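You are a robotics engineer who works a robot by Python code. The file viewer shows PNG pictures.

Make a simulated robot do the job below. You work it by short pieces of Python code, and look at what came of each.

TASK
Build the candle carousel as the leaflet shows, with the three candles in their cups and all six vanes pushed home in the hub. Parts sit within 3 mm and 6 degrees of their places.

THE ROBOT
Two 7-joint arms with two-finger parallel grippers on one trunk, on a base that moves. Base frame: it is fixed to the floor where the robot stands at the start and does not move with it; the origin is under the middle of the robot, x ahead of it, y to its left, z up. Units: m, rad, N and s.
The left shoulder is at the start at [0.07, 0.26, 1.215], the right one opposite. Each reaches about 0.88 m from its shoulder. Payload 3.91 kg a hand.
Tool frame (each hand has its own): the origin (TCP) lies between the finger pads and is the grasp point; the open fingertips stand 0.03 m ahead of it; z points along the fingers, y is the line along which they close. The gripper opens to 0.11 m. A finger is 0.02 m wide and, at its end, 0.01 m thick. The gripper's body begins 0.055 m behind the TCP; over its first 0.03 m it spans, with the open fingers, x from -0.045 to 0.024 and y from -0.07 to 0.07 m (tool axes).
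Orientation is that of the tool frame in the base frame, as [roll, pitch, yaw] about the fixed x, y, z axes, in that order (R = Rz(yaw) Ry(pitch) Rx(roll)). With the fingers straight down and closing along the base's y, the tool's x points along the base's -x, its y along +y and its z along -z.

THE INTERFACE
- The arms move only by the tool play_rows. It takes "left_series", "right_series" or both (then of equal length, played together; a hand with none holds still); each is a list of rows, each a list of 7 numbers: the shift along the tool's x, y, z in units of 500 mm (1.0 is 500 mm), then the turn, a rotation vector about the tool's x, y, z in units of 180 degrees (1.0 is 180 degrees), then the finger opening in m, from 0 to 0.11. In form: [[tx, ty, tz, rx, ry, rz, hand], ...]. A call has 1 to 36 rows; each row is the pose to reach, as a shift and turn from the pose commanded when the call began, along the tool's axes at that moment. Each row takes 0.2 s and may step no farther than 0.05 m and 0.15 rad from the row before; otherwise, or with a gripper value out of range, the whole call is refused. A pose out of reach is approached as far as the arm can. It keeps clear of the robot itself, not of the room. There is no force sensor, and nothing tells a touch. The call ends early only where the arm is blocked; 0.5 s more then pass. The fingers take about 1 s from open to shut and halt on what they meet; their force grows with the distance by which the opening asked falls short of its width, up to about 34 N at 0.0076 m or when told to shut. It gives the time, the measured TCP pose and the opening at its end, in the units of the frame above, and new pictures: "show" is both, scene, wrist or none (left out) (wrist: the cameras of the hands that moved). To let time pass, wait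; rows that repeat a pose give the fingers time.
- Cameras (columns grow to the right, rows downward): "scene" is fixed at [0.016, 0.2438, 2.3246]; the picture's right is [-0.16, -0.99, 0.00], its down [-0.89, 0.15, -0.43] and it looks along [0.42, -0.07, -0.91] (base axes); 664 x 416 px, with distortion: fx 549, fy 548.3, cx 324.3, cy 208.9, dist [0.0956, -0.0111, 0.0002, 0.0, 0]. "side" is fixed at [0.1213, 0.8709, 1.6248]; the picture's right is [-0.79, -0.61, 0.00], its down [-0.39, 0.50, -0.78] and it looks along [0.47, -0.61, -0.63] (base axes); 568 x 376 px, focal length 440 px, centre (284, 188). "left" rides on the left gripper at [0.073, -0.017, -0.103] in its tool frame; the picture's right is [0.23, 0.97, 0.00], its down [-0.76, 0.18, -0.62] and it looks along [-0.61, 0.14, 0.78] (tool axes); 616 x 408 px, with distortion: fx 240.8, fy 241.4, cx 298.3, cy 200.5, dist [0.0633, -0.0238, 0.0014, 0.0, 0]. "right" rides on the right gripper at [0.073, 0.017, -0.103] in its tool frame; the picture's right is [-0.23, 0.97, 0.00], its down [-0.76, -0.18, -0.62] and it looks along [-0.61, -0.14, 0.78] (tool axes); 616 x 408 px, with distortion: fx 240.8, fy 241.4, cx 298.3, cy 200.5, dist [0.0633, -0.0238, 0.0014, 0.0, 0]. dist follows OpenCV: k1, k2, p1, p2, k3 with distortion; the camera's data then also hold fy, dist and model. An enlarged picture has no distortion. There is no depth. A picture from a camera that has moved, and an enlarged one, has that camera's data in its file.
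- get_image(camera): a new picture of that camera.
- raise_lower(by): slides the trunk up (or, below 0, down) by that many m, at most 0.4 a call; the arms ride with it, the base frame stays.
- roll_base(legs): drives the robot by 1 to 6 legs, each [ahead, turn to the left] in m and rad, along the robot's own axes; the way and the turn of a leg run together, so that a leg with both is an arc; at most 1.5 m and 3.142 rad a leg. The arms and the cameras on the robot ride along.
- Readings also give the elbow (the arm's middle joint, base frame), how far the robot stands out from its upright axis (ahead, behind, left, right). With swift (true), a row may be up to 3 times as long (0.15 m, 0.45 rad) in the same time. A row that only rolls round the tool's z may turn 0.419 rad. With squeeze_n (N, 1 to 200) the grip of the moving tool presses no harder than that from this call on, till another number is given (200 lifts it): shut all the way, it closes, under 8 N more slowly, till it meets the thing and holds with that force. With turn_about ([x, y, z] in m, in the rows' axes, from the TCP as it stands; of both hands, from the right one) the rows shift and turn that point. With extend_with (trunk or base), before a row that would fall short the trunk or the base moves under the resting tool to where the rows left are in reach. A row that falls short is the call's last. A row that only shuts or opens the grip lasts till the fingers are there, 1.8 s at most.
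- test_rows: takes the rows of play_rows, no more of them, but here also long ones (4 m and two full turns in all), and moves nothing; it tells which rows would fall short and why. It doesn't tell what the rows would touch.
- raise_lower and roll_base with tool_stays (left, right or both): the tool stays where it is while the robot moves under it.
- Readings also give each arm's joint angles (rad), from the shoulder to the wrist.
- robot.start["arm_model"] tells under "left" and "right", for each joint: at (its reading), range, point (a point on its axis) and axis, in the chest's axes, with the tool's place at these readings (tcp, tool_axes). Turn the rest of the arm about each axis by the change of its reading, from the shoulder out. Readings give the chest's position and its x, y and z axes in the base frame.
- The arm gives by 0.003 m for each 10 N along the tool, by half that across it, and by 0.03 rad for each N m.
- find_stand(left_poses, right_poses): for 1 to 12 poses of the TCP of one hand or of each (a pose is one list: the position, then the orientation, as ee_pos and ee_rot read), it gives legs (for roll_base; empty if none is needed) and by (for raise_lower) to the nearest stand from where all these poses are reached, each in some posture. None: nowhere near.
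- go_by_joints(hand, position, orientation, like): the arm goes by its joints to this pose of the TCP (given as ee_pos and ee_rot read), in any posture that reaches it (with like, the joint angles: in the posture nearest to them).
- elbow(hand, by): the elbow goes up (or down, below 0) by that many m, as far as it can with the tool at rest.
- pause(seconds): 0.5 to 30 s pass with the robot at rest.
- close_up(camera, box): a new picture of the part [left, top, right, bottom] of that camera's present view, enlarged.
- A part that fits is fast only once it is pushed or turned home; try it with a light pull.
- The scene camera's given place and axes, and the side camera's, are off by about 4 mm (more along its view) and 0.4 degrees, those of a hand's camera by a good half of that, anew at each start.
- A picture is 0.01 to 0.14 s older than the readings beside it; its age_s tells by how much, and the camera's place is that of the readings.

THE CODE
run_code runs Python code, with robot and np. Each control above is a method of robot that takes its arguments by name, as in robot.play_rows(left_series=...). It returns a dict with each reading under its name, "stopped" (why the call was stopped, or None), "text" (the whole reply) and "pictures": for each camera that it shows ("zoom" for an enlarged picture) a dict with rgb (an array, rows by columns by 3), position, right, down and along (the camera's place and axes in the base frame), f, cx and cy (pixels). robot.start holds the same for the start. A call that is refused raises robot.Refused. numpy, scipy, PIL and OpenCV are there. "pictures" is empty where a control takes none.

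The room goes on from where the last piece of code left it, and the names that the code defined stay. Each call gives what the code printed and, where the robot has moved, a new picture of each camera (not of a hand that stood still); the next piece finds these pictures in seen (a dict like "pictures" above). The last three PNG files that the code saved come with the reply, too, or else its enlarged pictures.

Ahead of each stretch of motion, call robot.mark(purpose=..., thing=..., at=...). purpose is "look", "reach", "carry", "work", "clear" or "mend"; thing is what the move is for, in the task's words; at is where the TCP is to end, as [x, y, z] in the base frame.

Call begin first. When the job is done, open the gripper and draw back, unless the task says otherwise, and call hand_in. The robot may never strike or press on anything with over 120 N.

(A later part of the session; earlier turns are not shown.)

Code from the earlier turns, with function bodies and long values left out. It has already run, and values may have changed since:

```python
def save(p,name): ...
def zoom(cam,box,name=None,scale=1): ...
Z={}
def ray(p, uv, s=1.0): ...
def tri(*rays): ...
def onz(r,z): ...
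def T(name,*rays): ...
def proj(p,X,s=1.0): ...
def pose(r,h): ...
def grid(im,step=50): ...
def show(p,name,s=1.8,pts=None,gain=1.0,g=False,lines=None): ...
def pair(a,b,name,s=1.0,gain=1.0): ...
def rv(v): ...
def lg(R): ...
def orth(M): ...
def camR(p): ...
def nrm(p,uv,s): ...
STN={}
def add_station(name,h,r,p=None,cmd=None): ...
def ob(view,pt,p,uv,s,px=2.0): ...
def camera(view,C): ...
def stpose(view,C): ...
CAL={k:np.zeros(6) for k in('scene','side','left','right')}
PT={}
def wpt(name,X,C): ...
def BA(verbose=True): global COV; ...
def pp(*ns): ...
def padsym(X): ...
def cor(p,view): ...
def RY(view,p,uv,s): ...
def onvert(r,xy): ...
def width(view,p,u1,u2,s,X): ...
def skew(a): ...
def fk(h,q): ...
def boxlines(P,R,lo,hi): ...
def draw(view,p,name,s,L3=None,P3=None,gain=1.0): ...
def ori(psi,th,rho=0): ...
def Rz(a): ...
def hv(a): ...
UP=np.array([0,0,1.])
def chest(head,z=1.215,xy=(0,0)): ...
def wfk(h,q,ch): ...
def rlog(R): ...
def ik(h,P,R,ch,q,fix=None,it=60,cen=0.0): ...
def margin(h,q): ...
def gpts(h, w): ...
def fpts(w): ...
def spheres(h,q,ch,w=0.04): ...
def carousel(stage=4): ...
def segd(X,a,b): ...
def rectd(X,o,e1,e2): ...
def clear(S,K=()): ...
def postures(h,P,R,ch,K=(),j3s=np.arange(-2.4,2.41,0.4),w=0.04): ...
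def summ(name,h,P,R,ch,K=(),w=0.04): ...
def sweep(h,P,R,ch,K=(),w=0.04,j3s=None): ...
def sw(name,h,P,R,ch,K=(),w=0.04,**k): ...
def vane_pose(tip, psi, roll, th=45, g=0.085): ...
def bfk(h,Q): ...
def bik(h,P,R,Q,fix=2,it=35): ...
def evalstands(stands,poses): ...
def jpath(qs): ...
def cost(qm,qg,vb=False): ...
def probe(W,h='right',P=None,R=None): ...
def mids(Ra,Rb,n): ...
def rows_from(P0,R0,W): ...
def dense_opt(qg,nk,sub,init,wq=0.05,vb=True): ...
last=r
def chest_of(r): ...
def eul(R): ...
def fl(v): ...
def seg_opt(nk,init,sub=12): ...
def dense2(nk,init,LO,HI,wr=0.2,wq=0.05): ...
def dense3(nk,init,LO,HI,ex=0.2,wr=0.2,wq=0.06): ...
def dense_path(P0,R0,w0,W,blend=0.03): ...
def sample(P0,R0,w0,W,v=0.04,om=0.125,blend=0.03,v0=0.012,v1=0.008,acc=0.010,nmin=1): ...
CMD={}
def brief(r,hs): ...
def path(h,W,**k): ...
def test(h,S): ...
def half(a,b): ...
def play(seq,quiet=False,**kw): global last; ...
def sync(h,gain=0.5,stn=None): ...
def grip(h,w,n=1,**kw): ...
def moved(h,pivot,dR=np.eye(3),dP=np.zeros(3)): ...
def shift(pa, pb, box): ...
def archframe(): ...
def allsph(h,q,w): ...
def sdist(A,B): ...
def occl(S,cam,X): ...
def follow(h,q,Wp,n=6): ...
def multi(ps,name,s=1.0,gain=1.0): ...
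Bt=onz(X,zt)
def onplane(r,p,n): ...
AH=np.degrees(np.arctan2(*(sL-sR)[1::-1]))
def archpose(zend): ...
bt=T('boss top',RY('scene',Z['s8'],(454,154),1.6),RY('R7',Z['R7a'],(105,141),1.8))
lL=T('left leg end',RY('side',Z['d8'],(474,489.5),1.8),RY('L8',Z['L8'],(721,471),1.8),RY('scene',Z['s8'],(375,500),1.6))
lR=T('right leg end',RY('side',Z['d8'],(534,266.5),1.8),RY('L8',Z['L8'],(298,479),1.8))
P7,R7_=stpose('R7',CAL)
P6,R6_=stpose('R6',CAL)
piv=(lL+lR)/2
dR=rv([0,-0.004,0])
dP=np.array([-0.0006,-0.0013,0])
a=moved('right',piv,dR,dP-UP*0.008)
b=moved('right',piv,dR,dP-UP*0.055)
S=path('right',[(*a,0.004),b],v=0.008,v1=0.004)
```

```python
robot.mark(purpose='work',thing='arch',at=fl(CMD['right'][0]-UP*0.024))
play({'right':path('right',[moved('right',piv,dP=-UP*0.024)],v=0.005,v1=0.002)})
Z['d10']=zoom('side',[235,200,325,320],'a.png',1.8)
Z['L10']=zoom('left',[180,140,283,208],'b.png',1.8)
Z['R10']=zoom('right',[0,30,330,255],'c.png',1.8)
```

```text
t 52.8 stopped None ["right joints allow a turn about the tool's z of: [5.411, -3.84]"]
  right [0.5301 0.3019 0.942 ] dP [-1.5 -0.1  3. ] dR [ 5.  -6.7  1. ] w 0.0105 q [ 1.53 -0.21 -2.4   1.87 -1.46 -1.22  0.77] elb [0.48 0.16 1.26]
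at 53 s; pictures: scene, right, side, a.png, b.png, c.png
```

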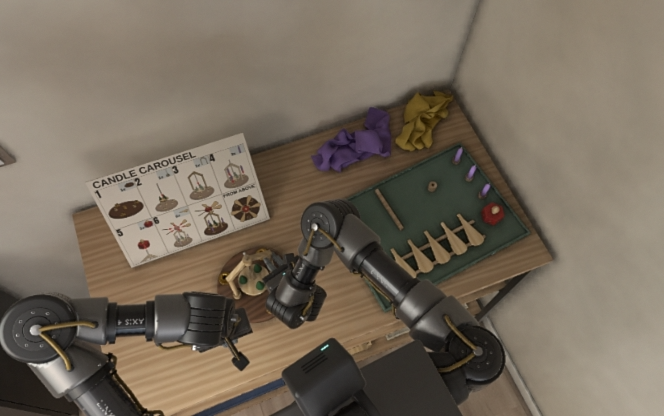

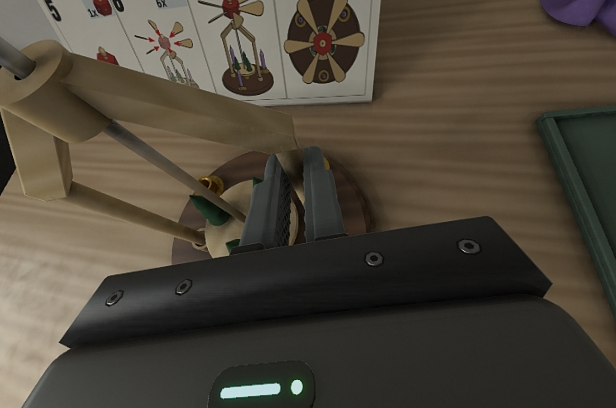

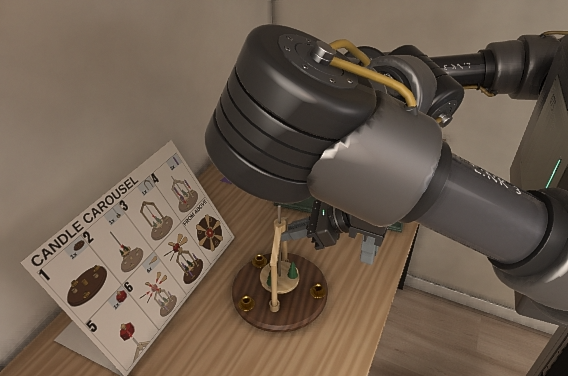

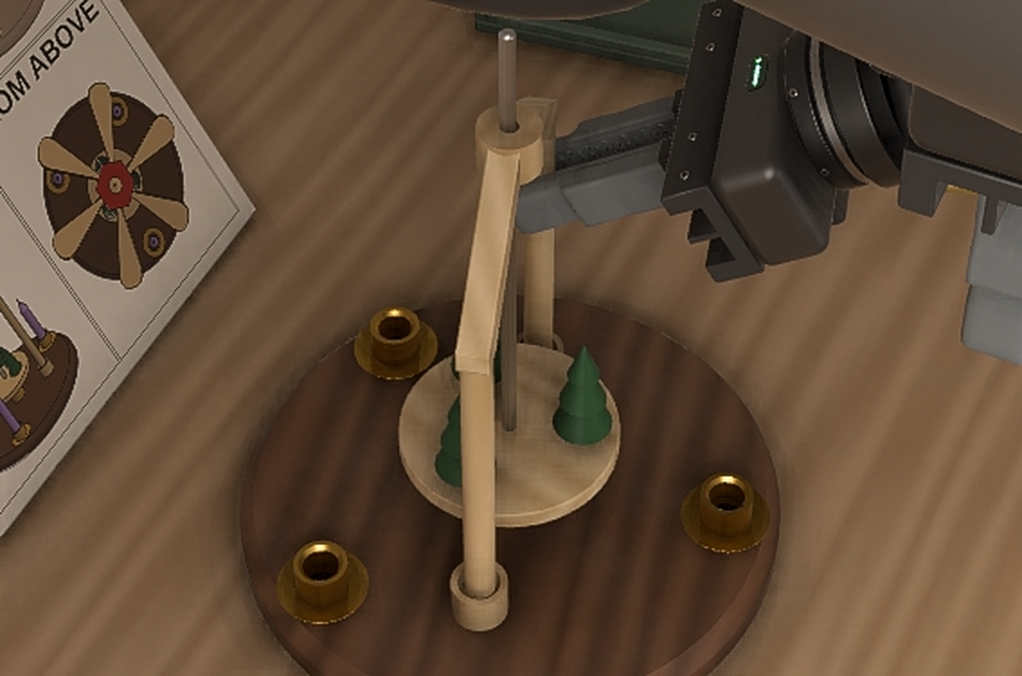

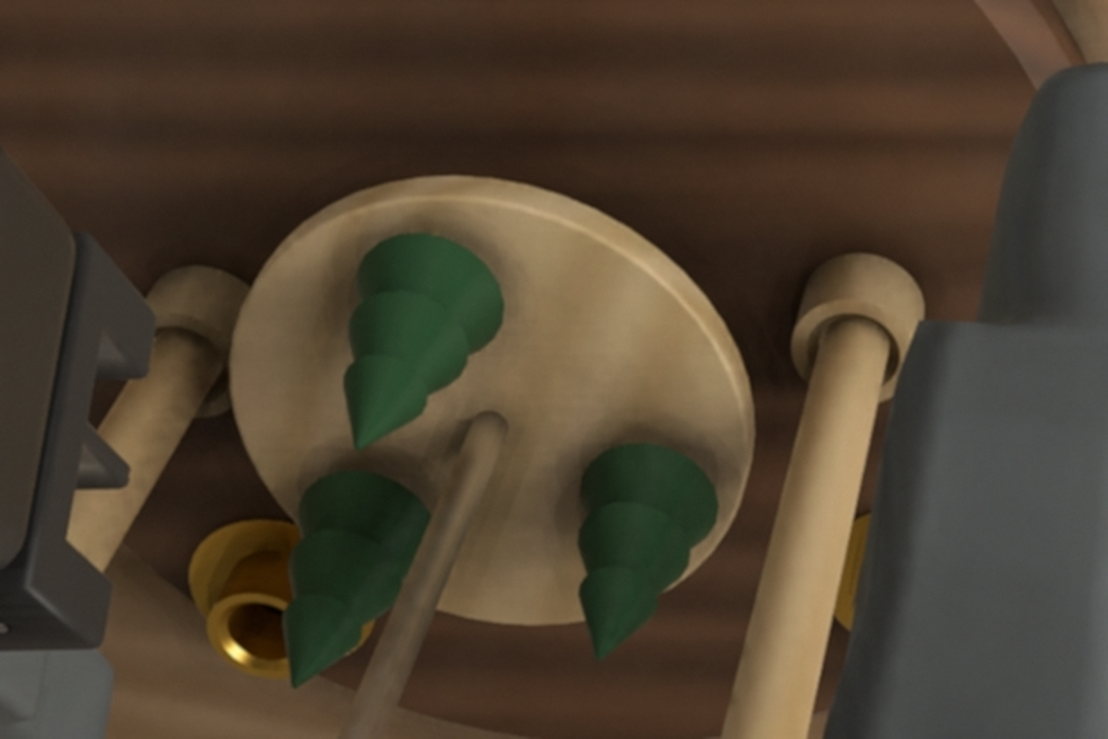

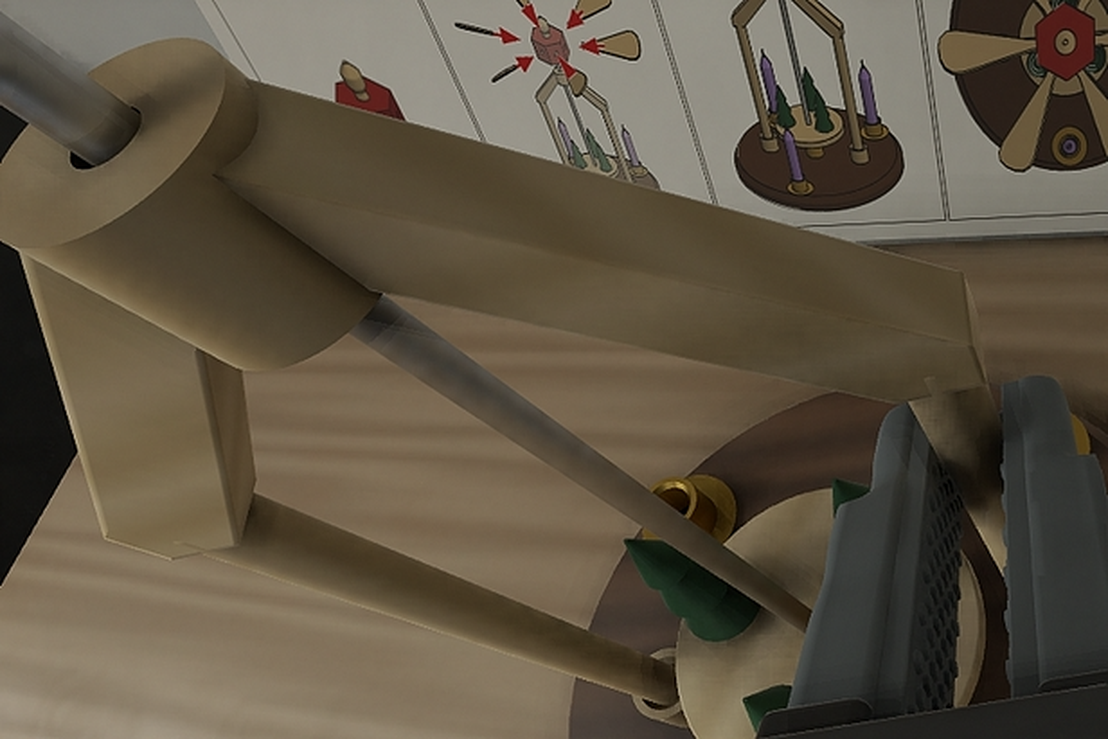

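```python
ax0=PT['bear']
print('boss top',onvert(RY('side',Z['d10'],(509,127),1.8),ax0),'shaft top',onvert(RY('side',Z['d10'],(507,33),1.8),ax0))
print('plate top at sockL',onvert(RY('side',Z['d9'],(454,551),1.8),PT['sockL']),'sock top',onvert(RY('side',Z['d9'],(452,503),1.8),PT['sockL']))
print('cup dish',onvert(RY('side',Z['d9'],(163,513),1.8),PT['cupA']))
P,R=pose(last,'right');print('leg ends',P+R@(R6_.T@(PT['legN']-P6)),P+R@(R6_.T@(PT['legF']-P6)))
print(pose(last,'left')[0],last['chest position'])
```

```text
boss top [0.5187 0.3627 1.0196] shaft top [0.519  0.3629 1.064 ]
plate top at sockL [0.493  0.4168 0.8187] sock top [0.4931 0.4169 0.8351]
cup dish [0.5479 0.4466 0.8187]
leg ends [0.545  0.3101 0.822 ] [0.4913 0.4169 0.8213]
[0.3038 0.4116 1.1342] [0.014, 0.1858, 1.2976]
at 53 s; pictures: none, as the robot has not moved
```

```python
def sh(pa,pb,**boxes): print({k:shift(pa,pb,b).tolist() for k,b in boxes.items()})
bx=dict(boss=(262,55,305,100),roof=(250,180,280,215),cup=(378,260,430,310),cupA=(152,298,208,350),hand=(375,20,440,120))
robot.mark(purpose='work',thing='arch',at=fl(CMD['right'][0]-UP*0.0025))
play({'right':path('right',[moved('right',piv,dP=-UP*0.0025)],v=0.002)})
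Z['d11']=zoom('side',[235,200,325,320]);sh(Z['d10'],Z['d11'],**bx)
play({'right':path('right',[moved('right',piv,dP=UP*0.0085)],v=0.003)})
Z['d12']=zoom('side',[235,200,325,320],'a.png',1.8);sh(Z['d10'],Z['d12'],**bx)
print(Z['d12']['f']/1000*0.65/0.9,'px per mm')
```

```text
t 53.3 stopped None ["right joints allow a turn about the tool's z of: [5.411, -3.84]"]
  right [0.5298 0.3017 0.9419] dP [-1.8 -0.3  5.4] dR [ 6.9 -8.   2.9] w 0.0105 q [ 1.53 -0.21 -2.4   1.87 -1.46 -1.23  0.77] elb [0.48 0.16 1.26]
{'boss': [0.74, -0.06, 0.98], 'roof': [0.56, -0.46, 0.96], 'cup': [0.0, -0.0, 1.0], 'cupA': [0.0, 0.0, 1.0], 'hand': [0.7, 0.1, 0.91]}
t 54.2 stopped None ["right joints allow a turn about the tool's z of: [2.269, -3.84]"]
  right [0.5307 0.3008 0.9448] dP [-0.9 -1.2 -0.2] dR [ 1.  -0.9  2.3] w 0.0105 q [ 1.54 -0.21 -2.39  1.88 -1.46 -1.21  0.77] elb [0.48 0.16 1.26]
{'boss': [-2.24, -3.63, 0.94], 'roof': [-1.95, -3.39, 0.97], 'cup': [-0.0, -0.0, 1.0], 'cupA': [-0.01, -0.0, 1.0], 'hand': [-1.94, -3.9, 0.97]}
0.9953666666666667 px per mm
at 54 s; pictures: scene, right, side, a.png
```

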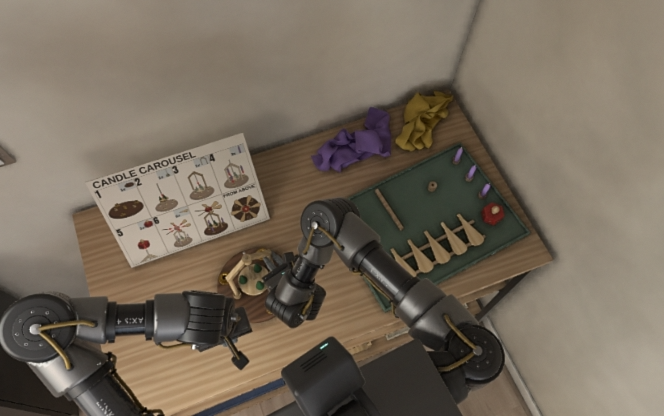

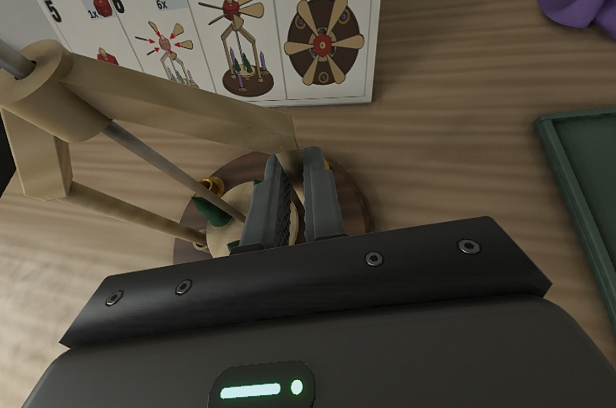

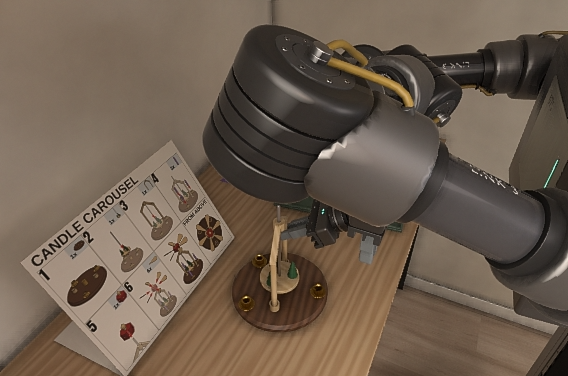

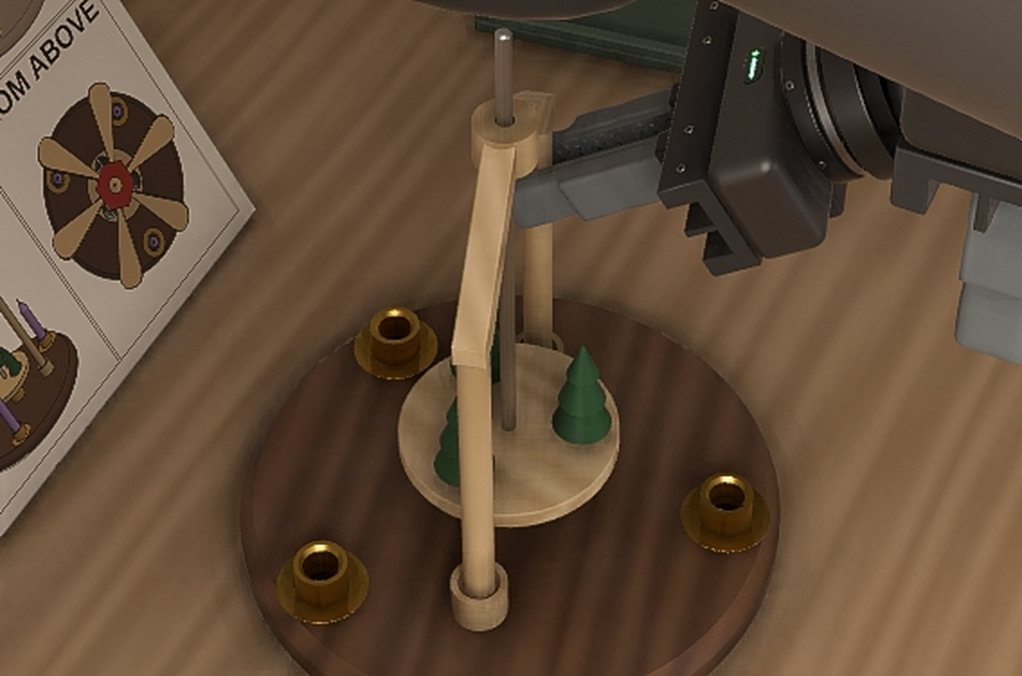

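```python
robot.mark(purpose='work',thing='arch',at=fl(CMD['right'][0]-UP*0.0045))
play({'right':path('right',[moved('right',piv,dP=-UP*0.0045)],v=0.003)})
robot.mark(purpose='clear',thing='arch',at=fl(CMD['right'][0]))
grip('right',0.035)
Z['d13']=zoom('side',[235,200,325,320],'a.png',1.8);sh(Z['d10'],Z['d13'],**bx)
C0=np.r_[PT['bear'][:2],0];cupA,cupB,cupC=PT['cupA'],PT['cupB'],PT['cupC'];ch=chest_of(last)
KC=carousel()
def sw2(name,h,P,R,K,w):
    o=sweep(h,P,R,ch,K,w,j3s=[-2.5,-2.3,-2.0,-1.7,-1.4,-1.1]);print(name)
    for j3,q,mg,c in o:
        S_=spheres(h,q,ch,w);arm=clear(S_[:20],K);hand=clear(allsph(h,q,w)[20:],K)
        print('   ',q.round(2),'arm',{k:round(float(v),3) for k,v in arm.items()},'hand',{k:round(float(v),3) for k,v in hand.items()})
for psi,th in((124,42),(132,42),(132,35)):
    R=ori(psi,th);sw2('A%d %d'%(psi,th),'right',np.r_[cupA[:2],0.875]-R[:,2]*.012,R,KC,0.03)
R=ori(122,42);sw2('B','right',np.r_[cupB[:2],0.875]-R[:,2]*.012,R,KC,0.03)
KH=[(np.array([.619,-.358,.81]),np.array([.619,-.358,.858]),.0105),(np.array([.619,-.358,.81]),np.array([.619,-.358,.81]),.035)]
R=ori(-20,42);sw2('c3','right',np.r_[PT['c3'][:2],0.862]-R[:,2]*.012,R,KH,0.04)
```

```text
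t 54.8 stopped None ["right joints allow a turn about the tool's z of: [5.411, -3.84]"]
  right [0.5323 0.3031 0.941 ] dP [0.7 1.1 0.5] dR [ 2.8 -4.4  1.3] w 0.0105 q [ 1.54 -0.21 -2.4   1.87 -1.44 -1.22  0.75] elb [0.48 0.16 1.26]
t 55.6 stopped None ["right joints allow a turn about the tool's z of: [5.411, -3.84]"]
  right [0.532  0.3025 0.9401] dP [ 0.4  0.5 -0.4] dR [ 2.8 -4.4  1.3] w 0.0346 q [ 1.53 -0.21 -2.4   1.87 -1.44 -1.22  0.75] elb [0.48 0.16 1.26]
{'boss': [-1.4, -0.27, 0.95], 'roof': [-1.05, -0.42, 0.99], 'cup': [-0.0, -0.0, 1.0], 'cupA': [-0.01, -0.0, 1.0], 'hand': [-2.39, 0.94, 0.88]}
A124 42
    [ 1.41 -0.14 -2.5   0.8   0.08  0.76 -1.74] arm {'wall': 0.468, 'table': 0.16, 'leaf': 0.135, 'obj': 0.04} hand {'wall': 0.794, 'table': 0.045, 'leaf': 0.108, 'obj': -0.008}
    [ 1.38 -0.11 -2.3   0.8  -0.2   0.75 -1.97] arm {'wall': 0.468, 'table': 0.161, 'leaf': 0.138, 'obj': 0.038} hand {'wall': 0.794, 'table': 0.045, 'leaf': 0.108, 'obj': -0.008}
    [ 1.31 -0.11 -2.    0.69 -0.61  0.71 -2.34] arm {'wall': 0.468, 'table': 0.163, 'leaf': 0.14, 'obj': 0.034} hand {'wall': 0.794, 'table': 0.045, 'leaf': 0.108, 'obj': -0.008}
A132 42
    [ 1.36 -0.19 -2.5   0.62  0.04  0.96 -1.86] arm {'wall': 0.468, 'table': 0.161, 'leaf': 0.121, 'obj': 0.038} hand {'wall': 0.8, 'table': 0.045, 'leaf': 0.104, 'obj': -0.001}
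    [ 1.33 -0.19 -2.3   0.57 -0.32  0.96 -2.17] arm {'wall': 0.468, 'table': 0.162, 'leaf': 0.125, 'obj': 0.03} hand {'wall': 0.8, 'table': 0.045, 'leaf': 0.104, 'obj': -0.001}
A132 35
    [ 1.42 -0.22 -2.5   0.69 -0.12  0.88 -1.93] arm {'wall': 0.468, 'table': 0.178, 'leaf': 0.138, 'obj': 0.023} hand {'wall': 0.812, 'table': 0.045, 'leaf': 0.109, 'obj': 0.003}
    [ 1.38 -0.22 -2.3   0.62 -0.46  0.87 -2.22] arm {'wall': 0.468, 'table': 0.179, 'leaf': 0.142, 'obj': 0.015} hand {'wall': 0.812, 'table': 0.045, 'leaf': 0.109, 'obj': 0.003}
B
    [ 1.46  0.1  -2.5   0.95  0.08  0.78 -1.88] arm {'wall': 0.454, 'table': 0.161, 'leaf': 0.133, 'obj': 0.109} hand {'wall': 0.673, 'table': 0.045, 'leaf': 0.081, 'obj': 0.017}
    [ 1.43  0.14 -2.3   0.94 -0.21  0.77 -2.09] arm {'wall': 0.448, 'table': 0.161, 'leaf': 0.13, 'obj': 0.11} hand {'wall': 0.673, 'table': 0.045, 'leaf': 0.081, 'obj': 0.017}
    [ 1.35  0.15 -2.    0.87 -0.61  0.72 -2.42] arm {'wall': 0.451, 'table': 0.164, 'leaf': 0.126, 'obj': 0.113} hand {'wall': 0.673, 'table': 0.045, 'leaf': 0.081, 'obj': 0.017}
    [ 1.26  0.11 -1.7   0.69 -0.97  0.62 -2.74] arm {'wall': 0.468, 'table': 0.166, 'leaf': 0.122, 'obj': 0.111} hand {'wall': 0.673, 'table': 0.045, 'leaf': 0.081, 'obj': 0.017}
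c3
    [ 1.53  1.26 -2.5   1.44 -0.11 -0.46 -0.78] arm {'wall': 0.109, 'table': 0.15, 'leaf': 0.608, 'obj': 0.115} hand {'wall': 0.076, 'table': 0.032, 'leaf': 0.594, 'obj': 0.026}
    [ 1.41  1.3  -2.3   1.44 -0.16 -0.47 -0.85] arm {'wall': 0.107, 'table': 0.15, 'leaf': 0.609, 'obj': 0.115} hand {'wall': 0.076, 'table': 0.032, 'leaf': 0.594, 'obj': 0.026}
    [ 1.2   1.33 -2.    1.44 -0.21 -0.48 -0.94] arm {'wall': 0.104, 'table': 0.149, 'leaf': 0.611, 'obj': 0.115} hand {'wall': 0.076, 'table': 0.032, 'leaf': 0.594, 'obj': 0.026}
    [ 0.97  1.35 -1.7   1.44 -0.25 -0.49 -1.01] arm {'wall': 0.103, 'table': 0.149, 'leaf': 0.611, 'obj': 0.115} hand {'wall': 0.076, 'table': 0.032, 'leaf': 0.594, 'obj': 0.026}
    [ 0.75  1.35 -1.4   1.44 -0.28 -0.5  -1.08] arm {'wall': 0.103, 'table': 0.148, 'leaf': 0.612, 'obj': 0.115} hand {'wall': 0.076, 'table': 0.032, 'leaf': 0.594, 'obj': 0.026}
    [ 0.52  1.33 -1.1   1.43 -0.32 -0.52 -1.15] arm {'wall': 0.102, 'table': 0.148, 'leaf': 0.613, 'obj': 0.115} hand {'wall': 0.076, 'table': 0.032, 'leaf': 0.594, 'obj': 0.026}
at 56 s; pictures: scene, right, side, a.png
```

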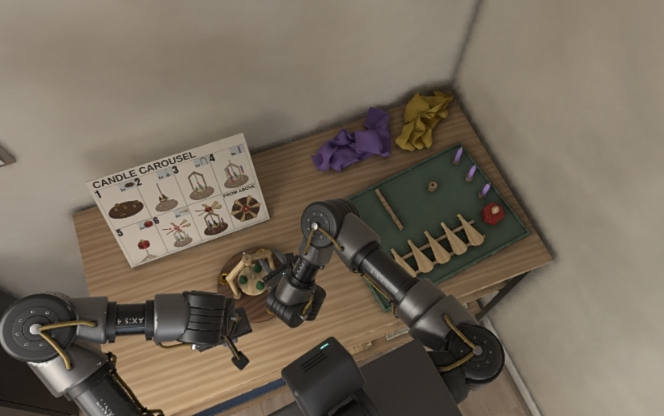

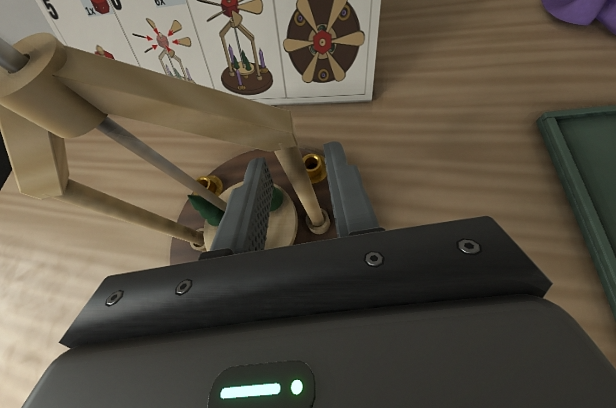

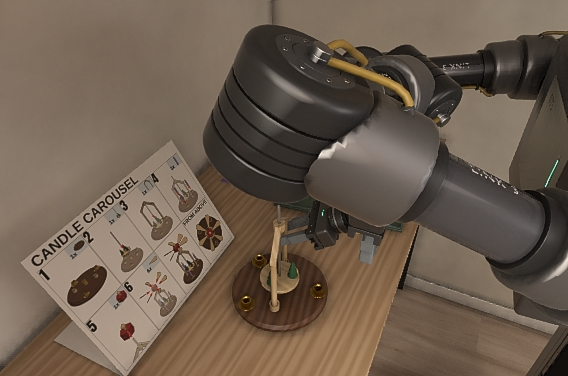

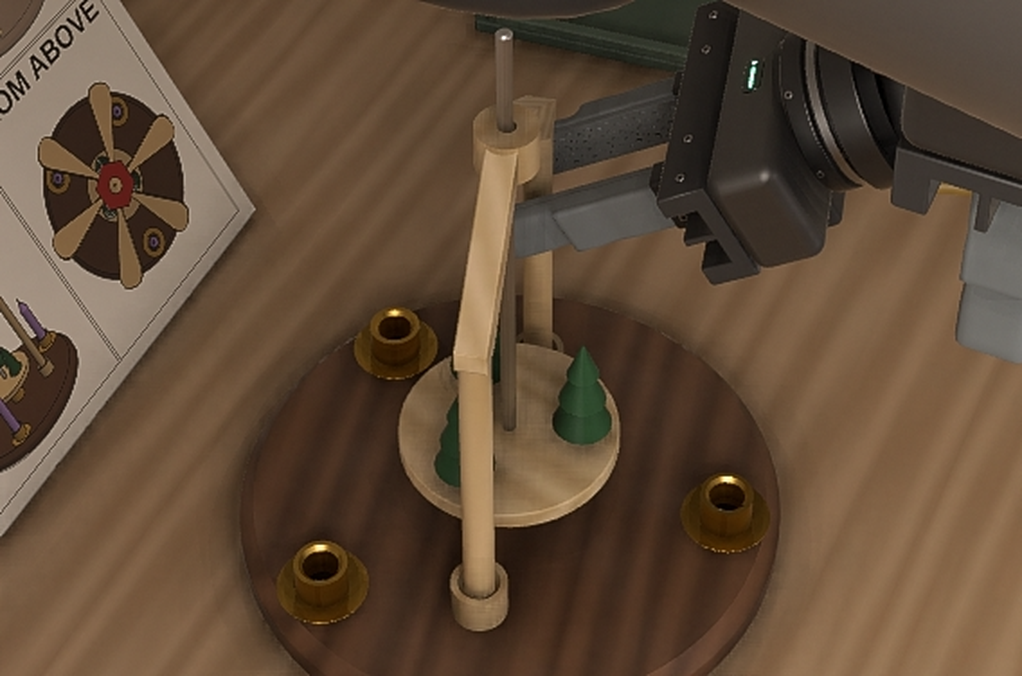

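```python
TREES=[np.array(x) for x in((0.4944,0.3487),(0.5190,0.3925),(0.5448,0.3495))]
def carousel2():
    c=C0;a=hv(AH);K=[('shaft',c+UP*.83,c+UP*1.064,.003)]
    for s in(-1,1): K+=[('leg',c+s*.06*a+UP*.82,c+s*.06*a+UP*.975,.0056),('roof',c+s*.061*a+UP*.975,c+s*.005*a+UP*1.01,.0075)]
    K+=[('boss',c+UP*1.003,c+UP*1.016,.012)]
    for t in TREES: K+=[('tree',np.r_[t,.86],np.r_[t,.875],.011),('tree',np.r_[t,.875],np.r_[t,.902],.005)]
    for an in range(0,360,30): K.append(('disc',c+UP*.853+hv(an)*.041,c+UP*.853+hv(an+30)*.041,.003))
    return K
KN=carousel2()
def handpts(h,P,R,w):
    G=np.r_[gpts(h,w),fpts(w)];return np.c_[P+G[:,:3]@R.T,G[:,3]],G
def hclear(h,P,R,w,K):
    S_,G=handpts(h,P,R,w);best=(9,)
    for nm,a,b,k in K:
        d=segd(S_[:,:3],a,b)-S_[:,3]-k;i=d.argmin()
        if d[i]<best[0]: best=(round(float(d[i]),4),nm,G[i,:3].round(3).tolist())
    return best
for th in(25,35,42,50):
    for psi in(124,132,140,148):
        R=ori(psi,th);print(th,psi,hclear('right',np.r_[cupA[:2],0.877]-R[:,2]*.014,R,0.026,KN),hclear('right',np.r_[cupA[:2],0.90]-R[:,2]*.014,R,0.014,KN)[:2])
poses=[]
for th in(35,42):
    for psi in(132,140,148):
        R=ori(psi,th);poses.append(('%d/%d'%(psi,th),'right',np.r_[cupA[:2],0.877]-R[:,2]*.014,R,carousel()))
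print([p[0] for p in poses])
h0=np.degrees(last['robot x, y, heading'][2]);xy=ch[0][:2]
keys=[(dh,z) for dh in(0,10,20) for z in(1.3,1.22,1.15)]
res,QQ=evalstands([chest(h0+dh,z,xy) for dh,z in keys],poses)
for k,r_ in zip(keys,res): print(k,r_.round(2))
```

```text
25 124 (0.0061, 'roof', [0.024, -0.052, -0.11]) (0.0046, 'boss')
25 132 (0.0117, 'roof', [0.024, -0.052, -0.11]) (0.0083, 'roof')
25 140 (0.0168, 'boss', [0.024, -0.052, -0.11]) (0.0132, 'roof')
25 148 (0.0219, 'boss', [0.024, -0.052, -0.11]) (0.0191, 'roof')
35 124 (0.0076, 'boss', [0.024, -0.052, -0.11]) (0.0047, 'boss')
35 132 (0.0149, 'boss', [0.024, -0.052, -0.11]) (0.0127, 'boss')
35 140 (0.0232, 'tree', [-0.01, -0.028, -0.004]) (0.019, 'boss')
35 148 (0.0237, 'disc', [-0.01, -0.023, 0.027]) (0.025, 'boss')
42 124 (0.0126, 'tree', [-0.024, -0.052, -0.055]) (0.0083, 'boss')
42 132 (0.0132, 'tree', [-0.024, -0.052, -0.055]) (0.0168, 'boss')
42 140 (0.0206, 'tree', [-0.024, -0.052, -0.055]) (0.0236, 'boss')
42 148 (0.0242, 'disc', [-0.01, -0.023, 0.027]) (0.0301, 'shaft')
50 124 (0.0055, 'tree', [-0.024, -0.052, -0.055]) (0.0123, 'roof')
50 132 (0.0092, 'tree', [-0.024, -0.052, -0.055]) (0.0209, 'shaft')
50 140 (0.0196, 'tree', [-0.024, -0.052, -0.055]) (0.026, 'shaft')
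50 148 (0.025, 'disc', [-0.01, -0.023, 0.027]) (0.0334, 'shaft')
['132/35', '140/35', '148/35', '132/42', '140/42', '148/42']
(0, 1.3) [ 0.16 -1.   -1.    0.19 -1.   -1.  ]
(0, 1.22) [ 0.23  0.18 -1.    0.3   0.21 -1.  ]
(0, 1.15) [ 0.26  0.19 -1.    0.32  0.28 -1.  ]
(10, 1.3) [0.38 0.33 0.29 0.38 0.37 0.32]
(10, 1.22) [0.37 0.33 0.32 0.43 0.39 0.32]
(10, 1.15) [0.35 0.34 0.32 0.42 0.4  0.38]
(20, 1.3) [0.42 0.4  0.4  0.48 0.46 0.36]
(20, 1.22) [0.41 0.44 0.41 0.48 0.5  0.47]
(20, 1.15) [0.39 0.41 0.39 0.47 0.49 0.46]
at 56 s; pictures: none, as the robot has not moved
```

```python
RC=ori(-20,42);ZG=0.863
def cgrip(n): return np.r_[PT[n][:2],ZG]-RC[:,2]*0.013
CB=ZG-0.8075   # grip height over the candle's foot
def cpose(cup,psi,foot): R=ori(psi,42);return np.r_[cup[:2],foot+CB]-R[:,2]*0.013,R
P,R,_=CMD['right']
G=cgrip('c3')
W=[(P-R[:,2]*0.055,R,0.04,0.025),((0.53,0.12,1.03),ori(20,48),0.04,0.08),((0.59,-0.24,1.0),ori(-12,42),0.04,0.08),(G-RC[:,2]*0.06,RC,0.036,0.03),(G,RC,0.032)]
S=path('right',W);print(len(S))
PA,RA_=cpose(cupA,130,0.845)
def toA(G): return [(G+UP*0.07,RC,0,0.04),((0.66,-0.02,1.0),ori(45,42),0,0.1),((0.665,0.26,0.97),ori(118,42),0,0.05),(PA-hv(125)*0.07+UP*0.012+hv(27)*0.012,RA_,0,0.03),(PA+UP*0.008,RA_,0,0.006),(PA,RA_,0)]
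S2=sample(G,RC,0,toA(G));print(len(S2))
print([hclear('right',p,r_,0.014,KN)[0] for p,r_,_ in S2[-14:]])
print('start',[hclear('right',p,r_,w_,KN)[0] for p,r_,w_ in S[:8]])
ok=test('right',S[::2]+[S[-1]]+S2[::2]+[S2[-1],(*cpose(cupA,130,0.815),0)])
```

```text
24
31
[0.1716, 0.1502, 0.1305, 0.1131, 0.0974, 0.0772, 0.0614, 0.0428, 0.0306, 0.0284, 0.0232, 0.0151, 0.0121, 0.0156]
start [0.0122, 0.0191, 0.0317, 0.0419, 0.0703, 0.1058, 0.1436, 0.1824]
right hand would fall short: row 2, 3, 4, 5 (row 2: joint 3, 5 at its end (1 is at the shoulder); short by 0.046 m and 0.017 rad; another posture of the arm reaches the last pose; with extend_with the robot looks for a place from which the rows are in reach)
at 56 s; pictures: scene, side
```

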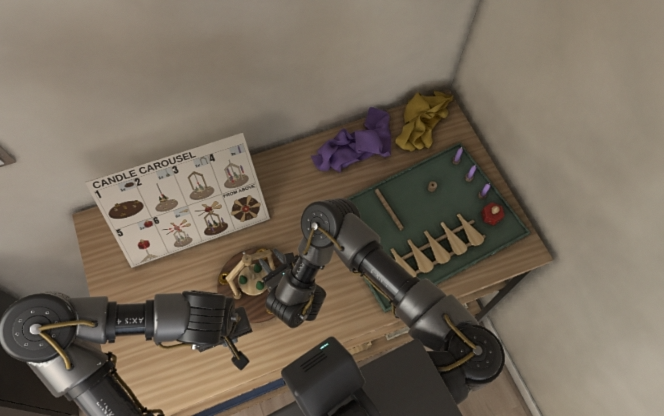

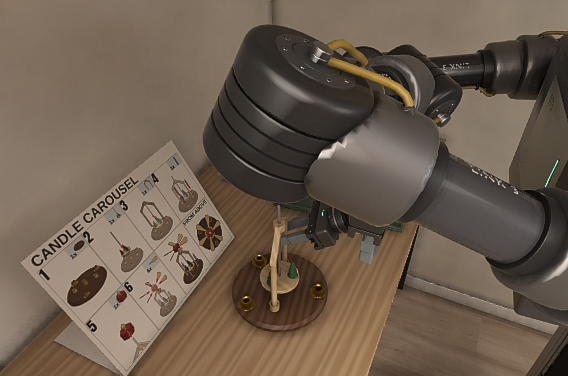

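```python
for a1,a2 in(((34,56),(48,42)),((40,54),(55,38)),((45,50),(60,35))):
    W=[(P-R[:,2]*0.035,ori(*a1),0.042,0.015),((0.50,0.245,0.975),ori(*a2),0.04,0.03),((0.54,0.05,1.01),ori(30,40),0.04,0.08),((0.60,-0.24,0.99),ori(-10,42),0.04,0.08),(G-RC[:,2]*0.06,RC,0.036,0.03),(G,RC,0.032)]
    S=path('right',W);print(len(S),[hclear('right',p,r_,w_,KN)[0] for p,r_,w_ in S[:7]])
    ok=test('right',S[:8]+S[8::2]+[S[-1]]+S2[::2]+[S2[-1]])
    if ok: break
if ok:
    robot.mark(purpose='reach',thing='first candle',at=fl(G))
    play({'right':S+[(G,RC,0.0)]},squeeze_n=16)
```

```text
25 [0.0123, 0.0137, 0.0238, 0.0331, 0.0448, 0.0657, 0.0945]
every row is in reach
t 62.4 stopped None ["right joints allow a turn about the tool's z of: [4.014, -2.094]"]
  right [ 0.6814 -0.3472  0.8736] dP [ 0.8 -0.4  0.9] dR [ 2.2 -3.9  2.1] w 0.0128 q [ 1.29  1.32 -2.14  1.44 -0.18 -0.48 -0.9 ] elb [ 0.37 -0.36  1.25]
at 62 s; pictures: scene, right, side
```

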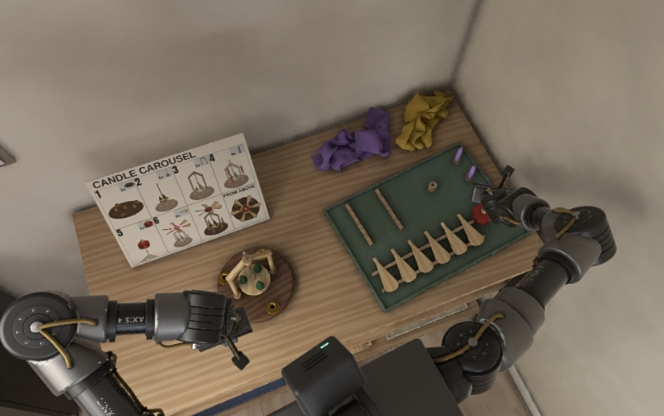

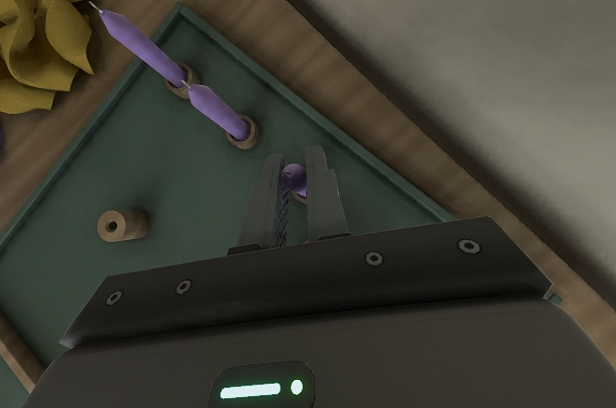

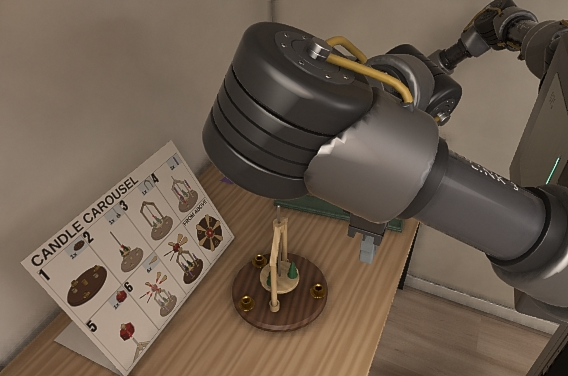

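```python
add_station('R14','right',last,seen['right'])
Z['R14']=zoom('right',[245,135,347,215]);Z['R14c']=zoom('right',[75,0,275,160])
S2=path('right',toA(G),v0=0.008)
worst=[]
for p,r_,_ in S2[-13::2]:
    o=sweep('right',p,r_,ch,KC,0.014,j3s=[-2.5,-2.2,-1.9,-1.6,-1.3])
    worst.append([round(float(min(clear(spheres('right',q,ch,.014)[:20],KC).values())),3) for j3,q,mg,c in o])
print(worst)
if min(min(w_) for w_ in worst if w_)>0.015 and test('right',S2):
    robot.mark(purpose='carry',thing='first candle',at=fl(PA-UP*0.025))
    play({'right':S2})
    Z['d15']=zoom('side',[212,265,307,328]);Z['R15']=zoom('right',[245,135,347,215]);Z['s15']=zoom('scene',[190,240,301,310])
    show(Z['d15'],'a.png');multi([Z['R14'],Z['R15']],'b.png',1.0,1.4);show(Z['s15'],'c.png',1.6)
```

```text
[[0.257, 0.253, 0.245, 0.246, 0.248], [0.243, 0.241, 0.24, 0.239, 0.238], [0.173, 0.17, 0.167, 0.165], [0.129, 0.126, 0.121], [0.098, 0.09], [0.068, 0.057], [0.053, 0.042]]
every row is in reach
t 69.1 stopped None ["right joints allow a turn about the tool's z of: [5.76, -1.222]"]
  right [0.5542 0.4384 0.9102] dP [ 0.9 -1.4  0. ] dR [-2.   0.8 -4.2] w 0.0127 q [ 1.4  -0.13 -2.2   0.73 -0.41  0.86 -2.18] elb [0.49 0.13 1.22]
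at 69 s; pictures: scene, right, side, a.png, b.png, c.png
```

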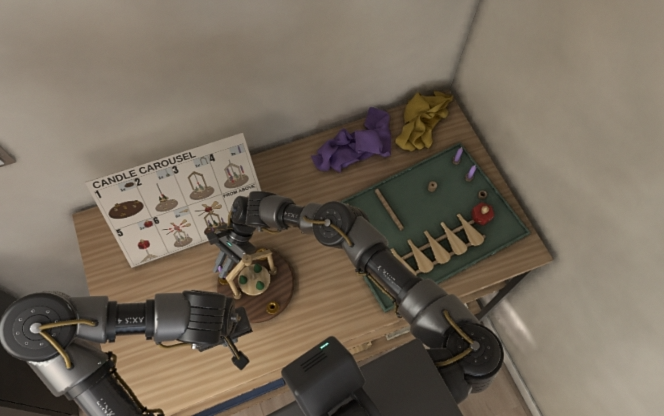

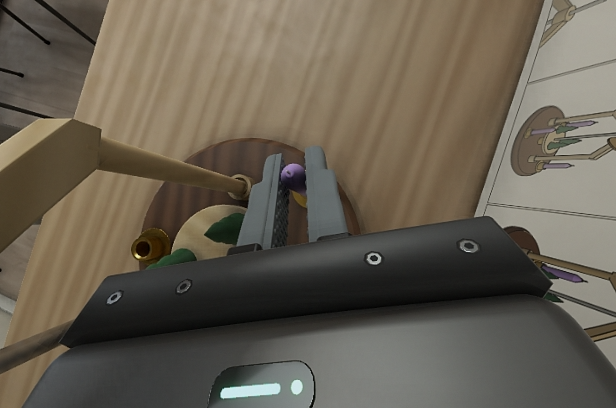

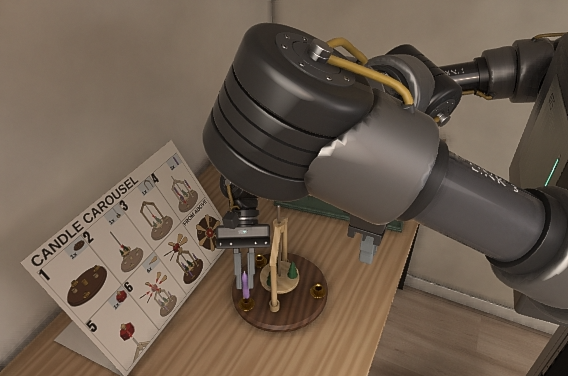

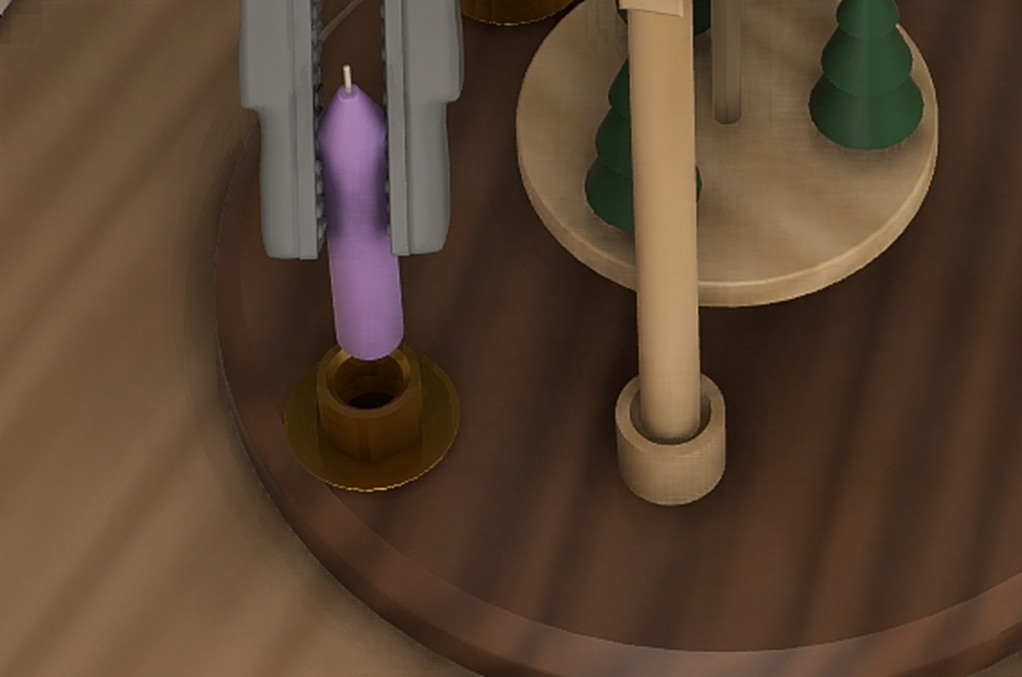

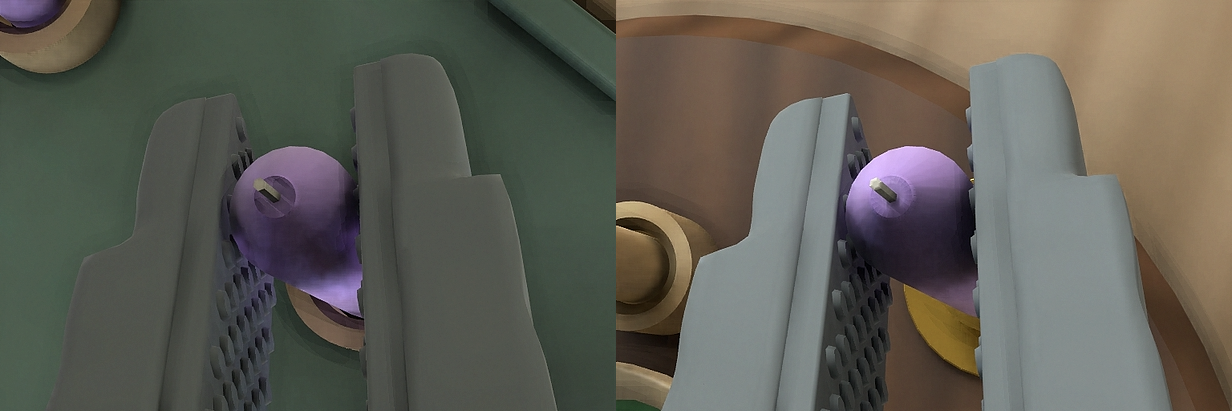

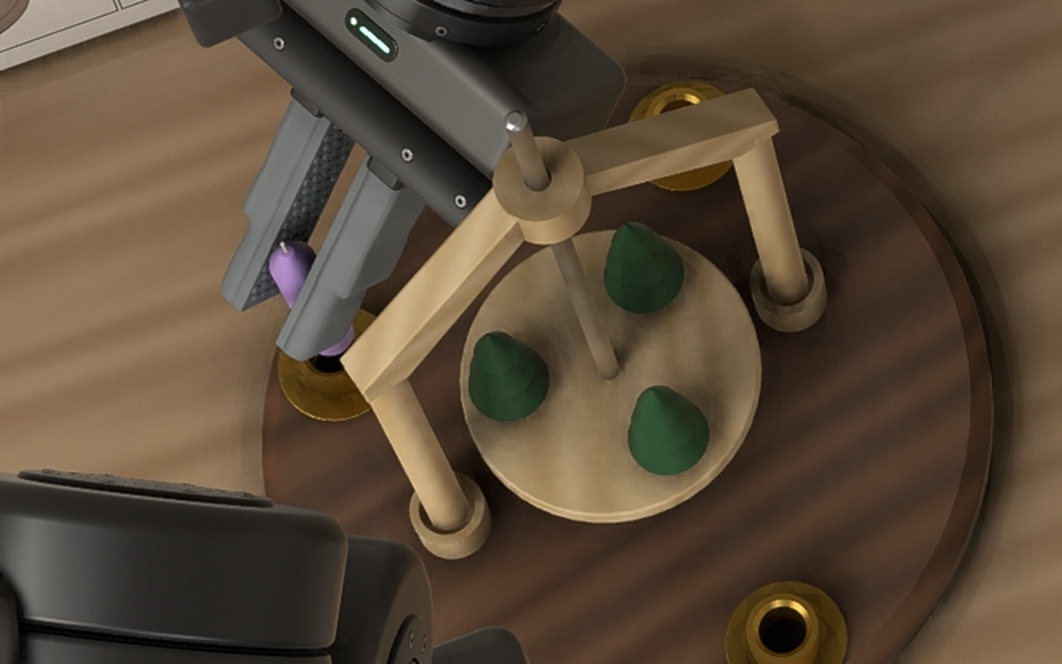

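```python
add_station('R15','right',last,seen['right'])
ct=T('top',RY('side',Z['d15'],(348,92),1.8),RY('scene',Z['s15'],(284,251),1.6),RY('R15',Z['R15'],(274,197),1.0))
cf=T('foot',RY('side',Z['d15'],(369.5,333),1.8),RY('scene',Z['s15'],(332.5,336),1.6))
cc=T('cup',RY('side',Z['d15'],(369,375),1.8),RY('scene',Z['s_base2'],(190,329),1.6))
print((ct-cc)*1000,(cf-cc)*1000,np.linalg.norm(ct-cf))
P14,R14_=stpose('R14',CAL);P15,R15_=stpose('R15',CAL)
print('by hand pose',(P15+R15_@(R14_.T@(np.r_[PT['c3'][:2],0.8075]-P14))-cupA)*1000,(P15+R15_@(R14_.T@(PT['c3']-P14))-cupA)*1000)
print('top in tool',R15_.T@(ct-P15), R14_.T@(PT['c3']-P14))
show(Z['R14c'],'a.png')
```

```text
top [0.5481 0.4454 0.9207] [0.4 0.6 0.4]
foot [0.548  0.4447 0.8456] [0.3 0.3]
cup [0.5477 0.4467 0.8347] [0.2 0.2]
[ 0.341  -1.3526 86.0116] [ 0.2932 -2.011  10.9738] 0.07504063302067829
by hand pose [ 1.2853 -2.2199  8.0617] [ 1.0448 -1.8796 85.8097]
top in tool [ 0.0139 -0.0004 -0.0026] [ 0.0135 -0.0003 -0.0037]
at 69 s; pictures: a.png
```

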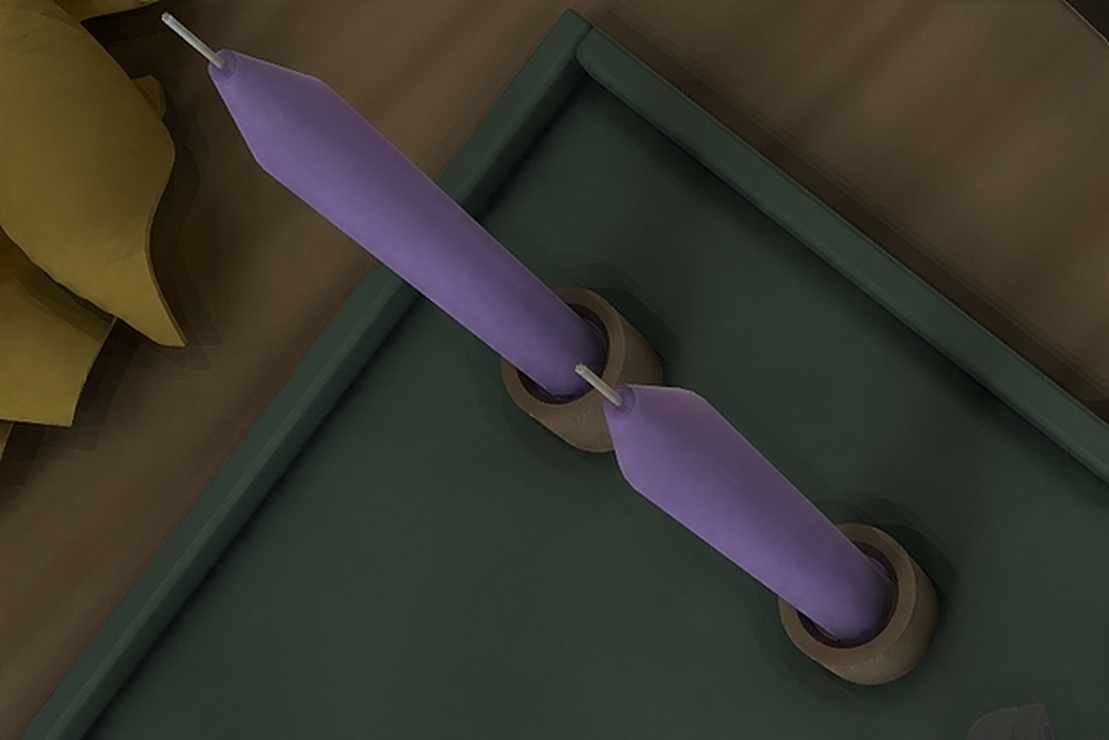

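```python
ob('R14','c1',Z['R14c'],(222,66),1.8,2.5);ob('R14','c2',Z['R14c'],(620,400),1.8,2.5)
dP=np.array([-0.0006,0.0019,0])
S=path('right',[(*moved('right',cf,dP=dP-UP*0.004),0.002),moved('right',cf,dP=dP-UP*0.0255)],v=0.004,v1=0.002)
robot.mark(purpose='carry',thing='first candle',at=fl(S[-1][0]))
play({'right':S})
Z['d16']=zoom('side',[212,265,307,328],'a.png',1.8)
print(shift(Z['d15'],Z['d16'],(180,30,210,70)))
```

```text
t 70.7 stopped None ["right joints allow a turn about the tool's z of: [5.585, -1.222]"]
  right [0.5528 0.4415 0.8849] dP [ 0.1 -0.2  0.2] dR [-5.4 -3.  -3.9] w 0.0127 q [ 1.34 -0.17 -2.24  0.61 -0.38  0.9  -2.19] elb [0.47 0.15 1.2 ]
[ 1.47 50.95  0.97]
at 71 s; pictures: scene, right, side, a.png
```

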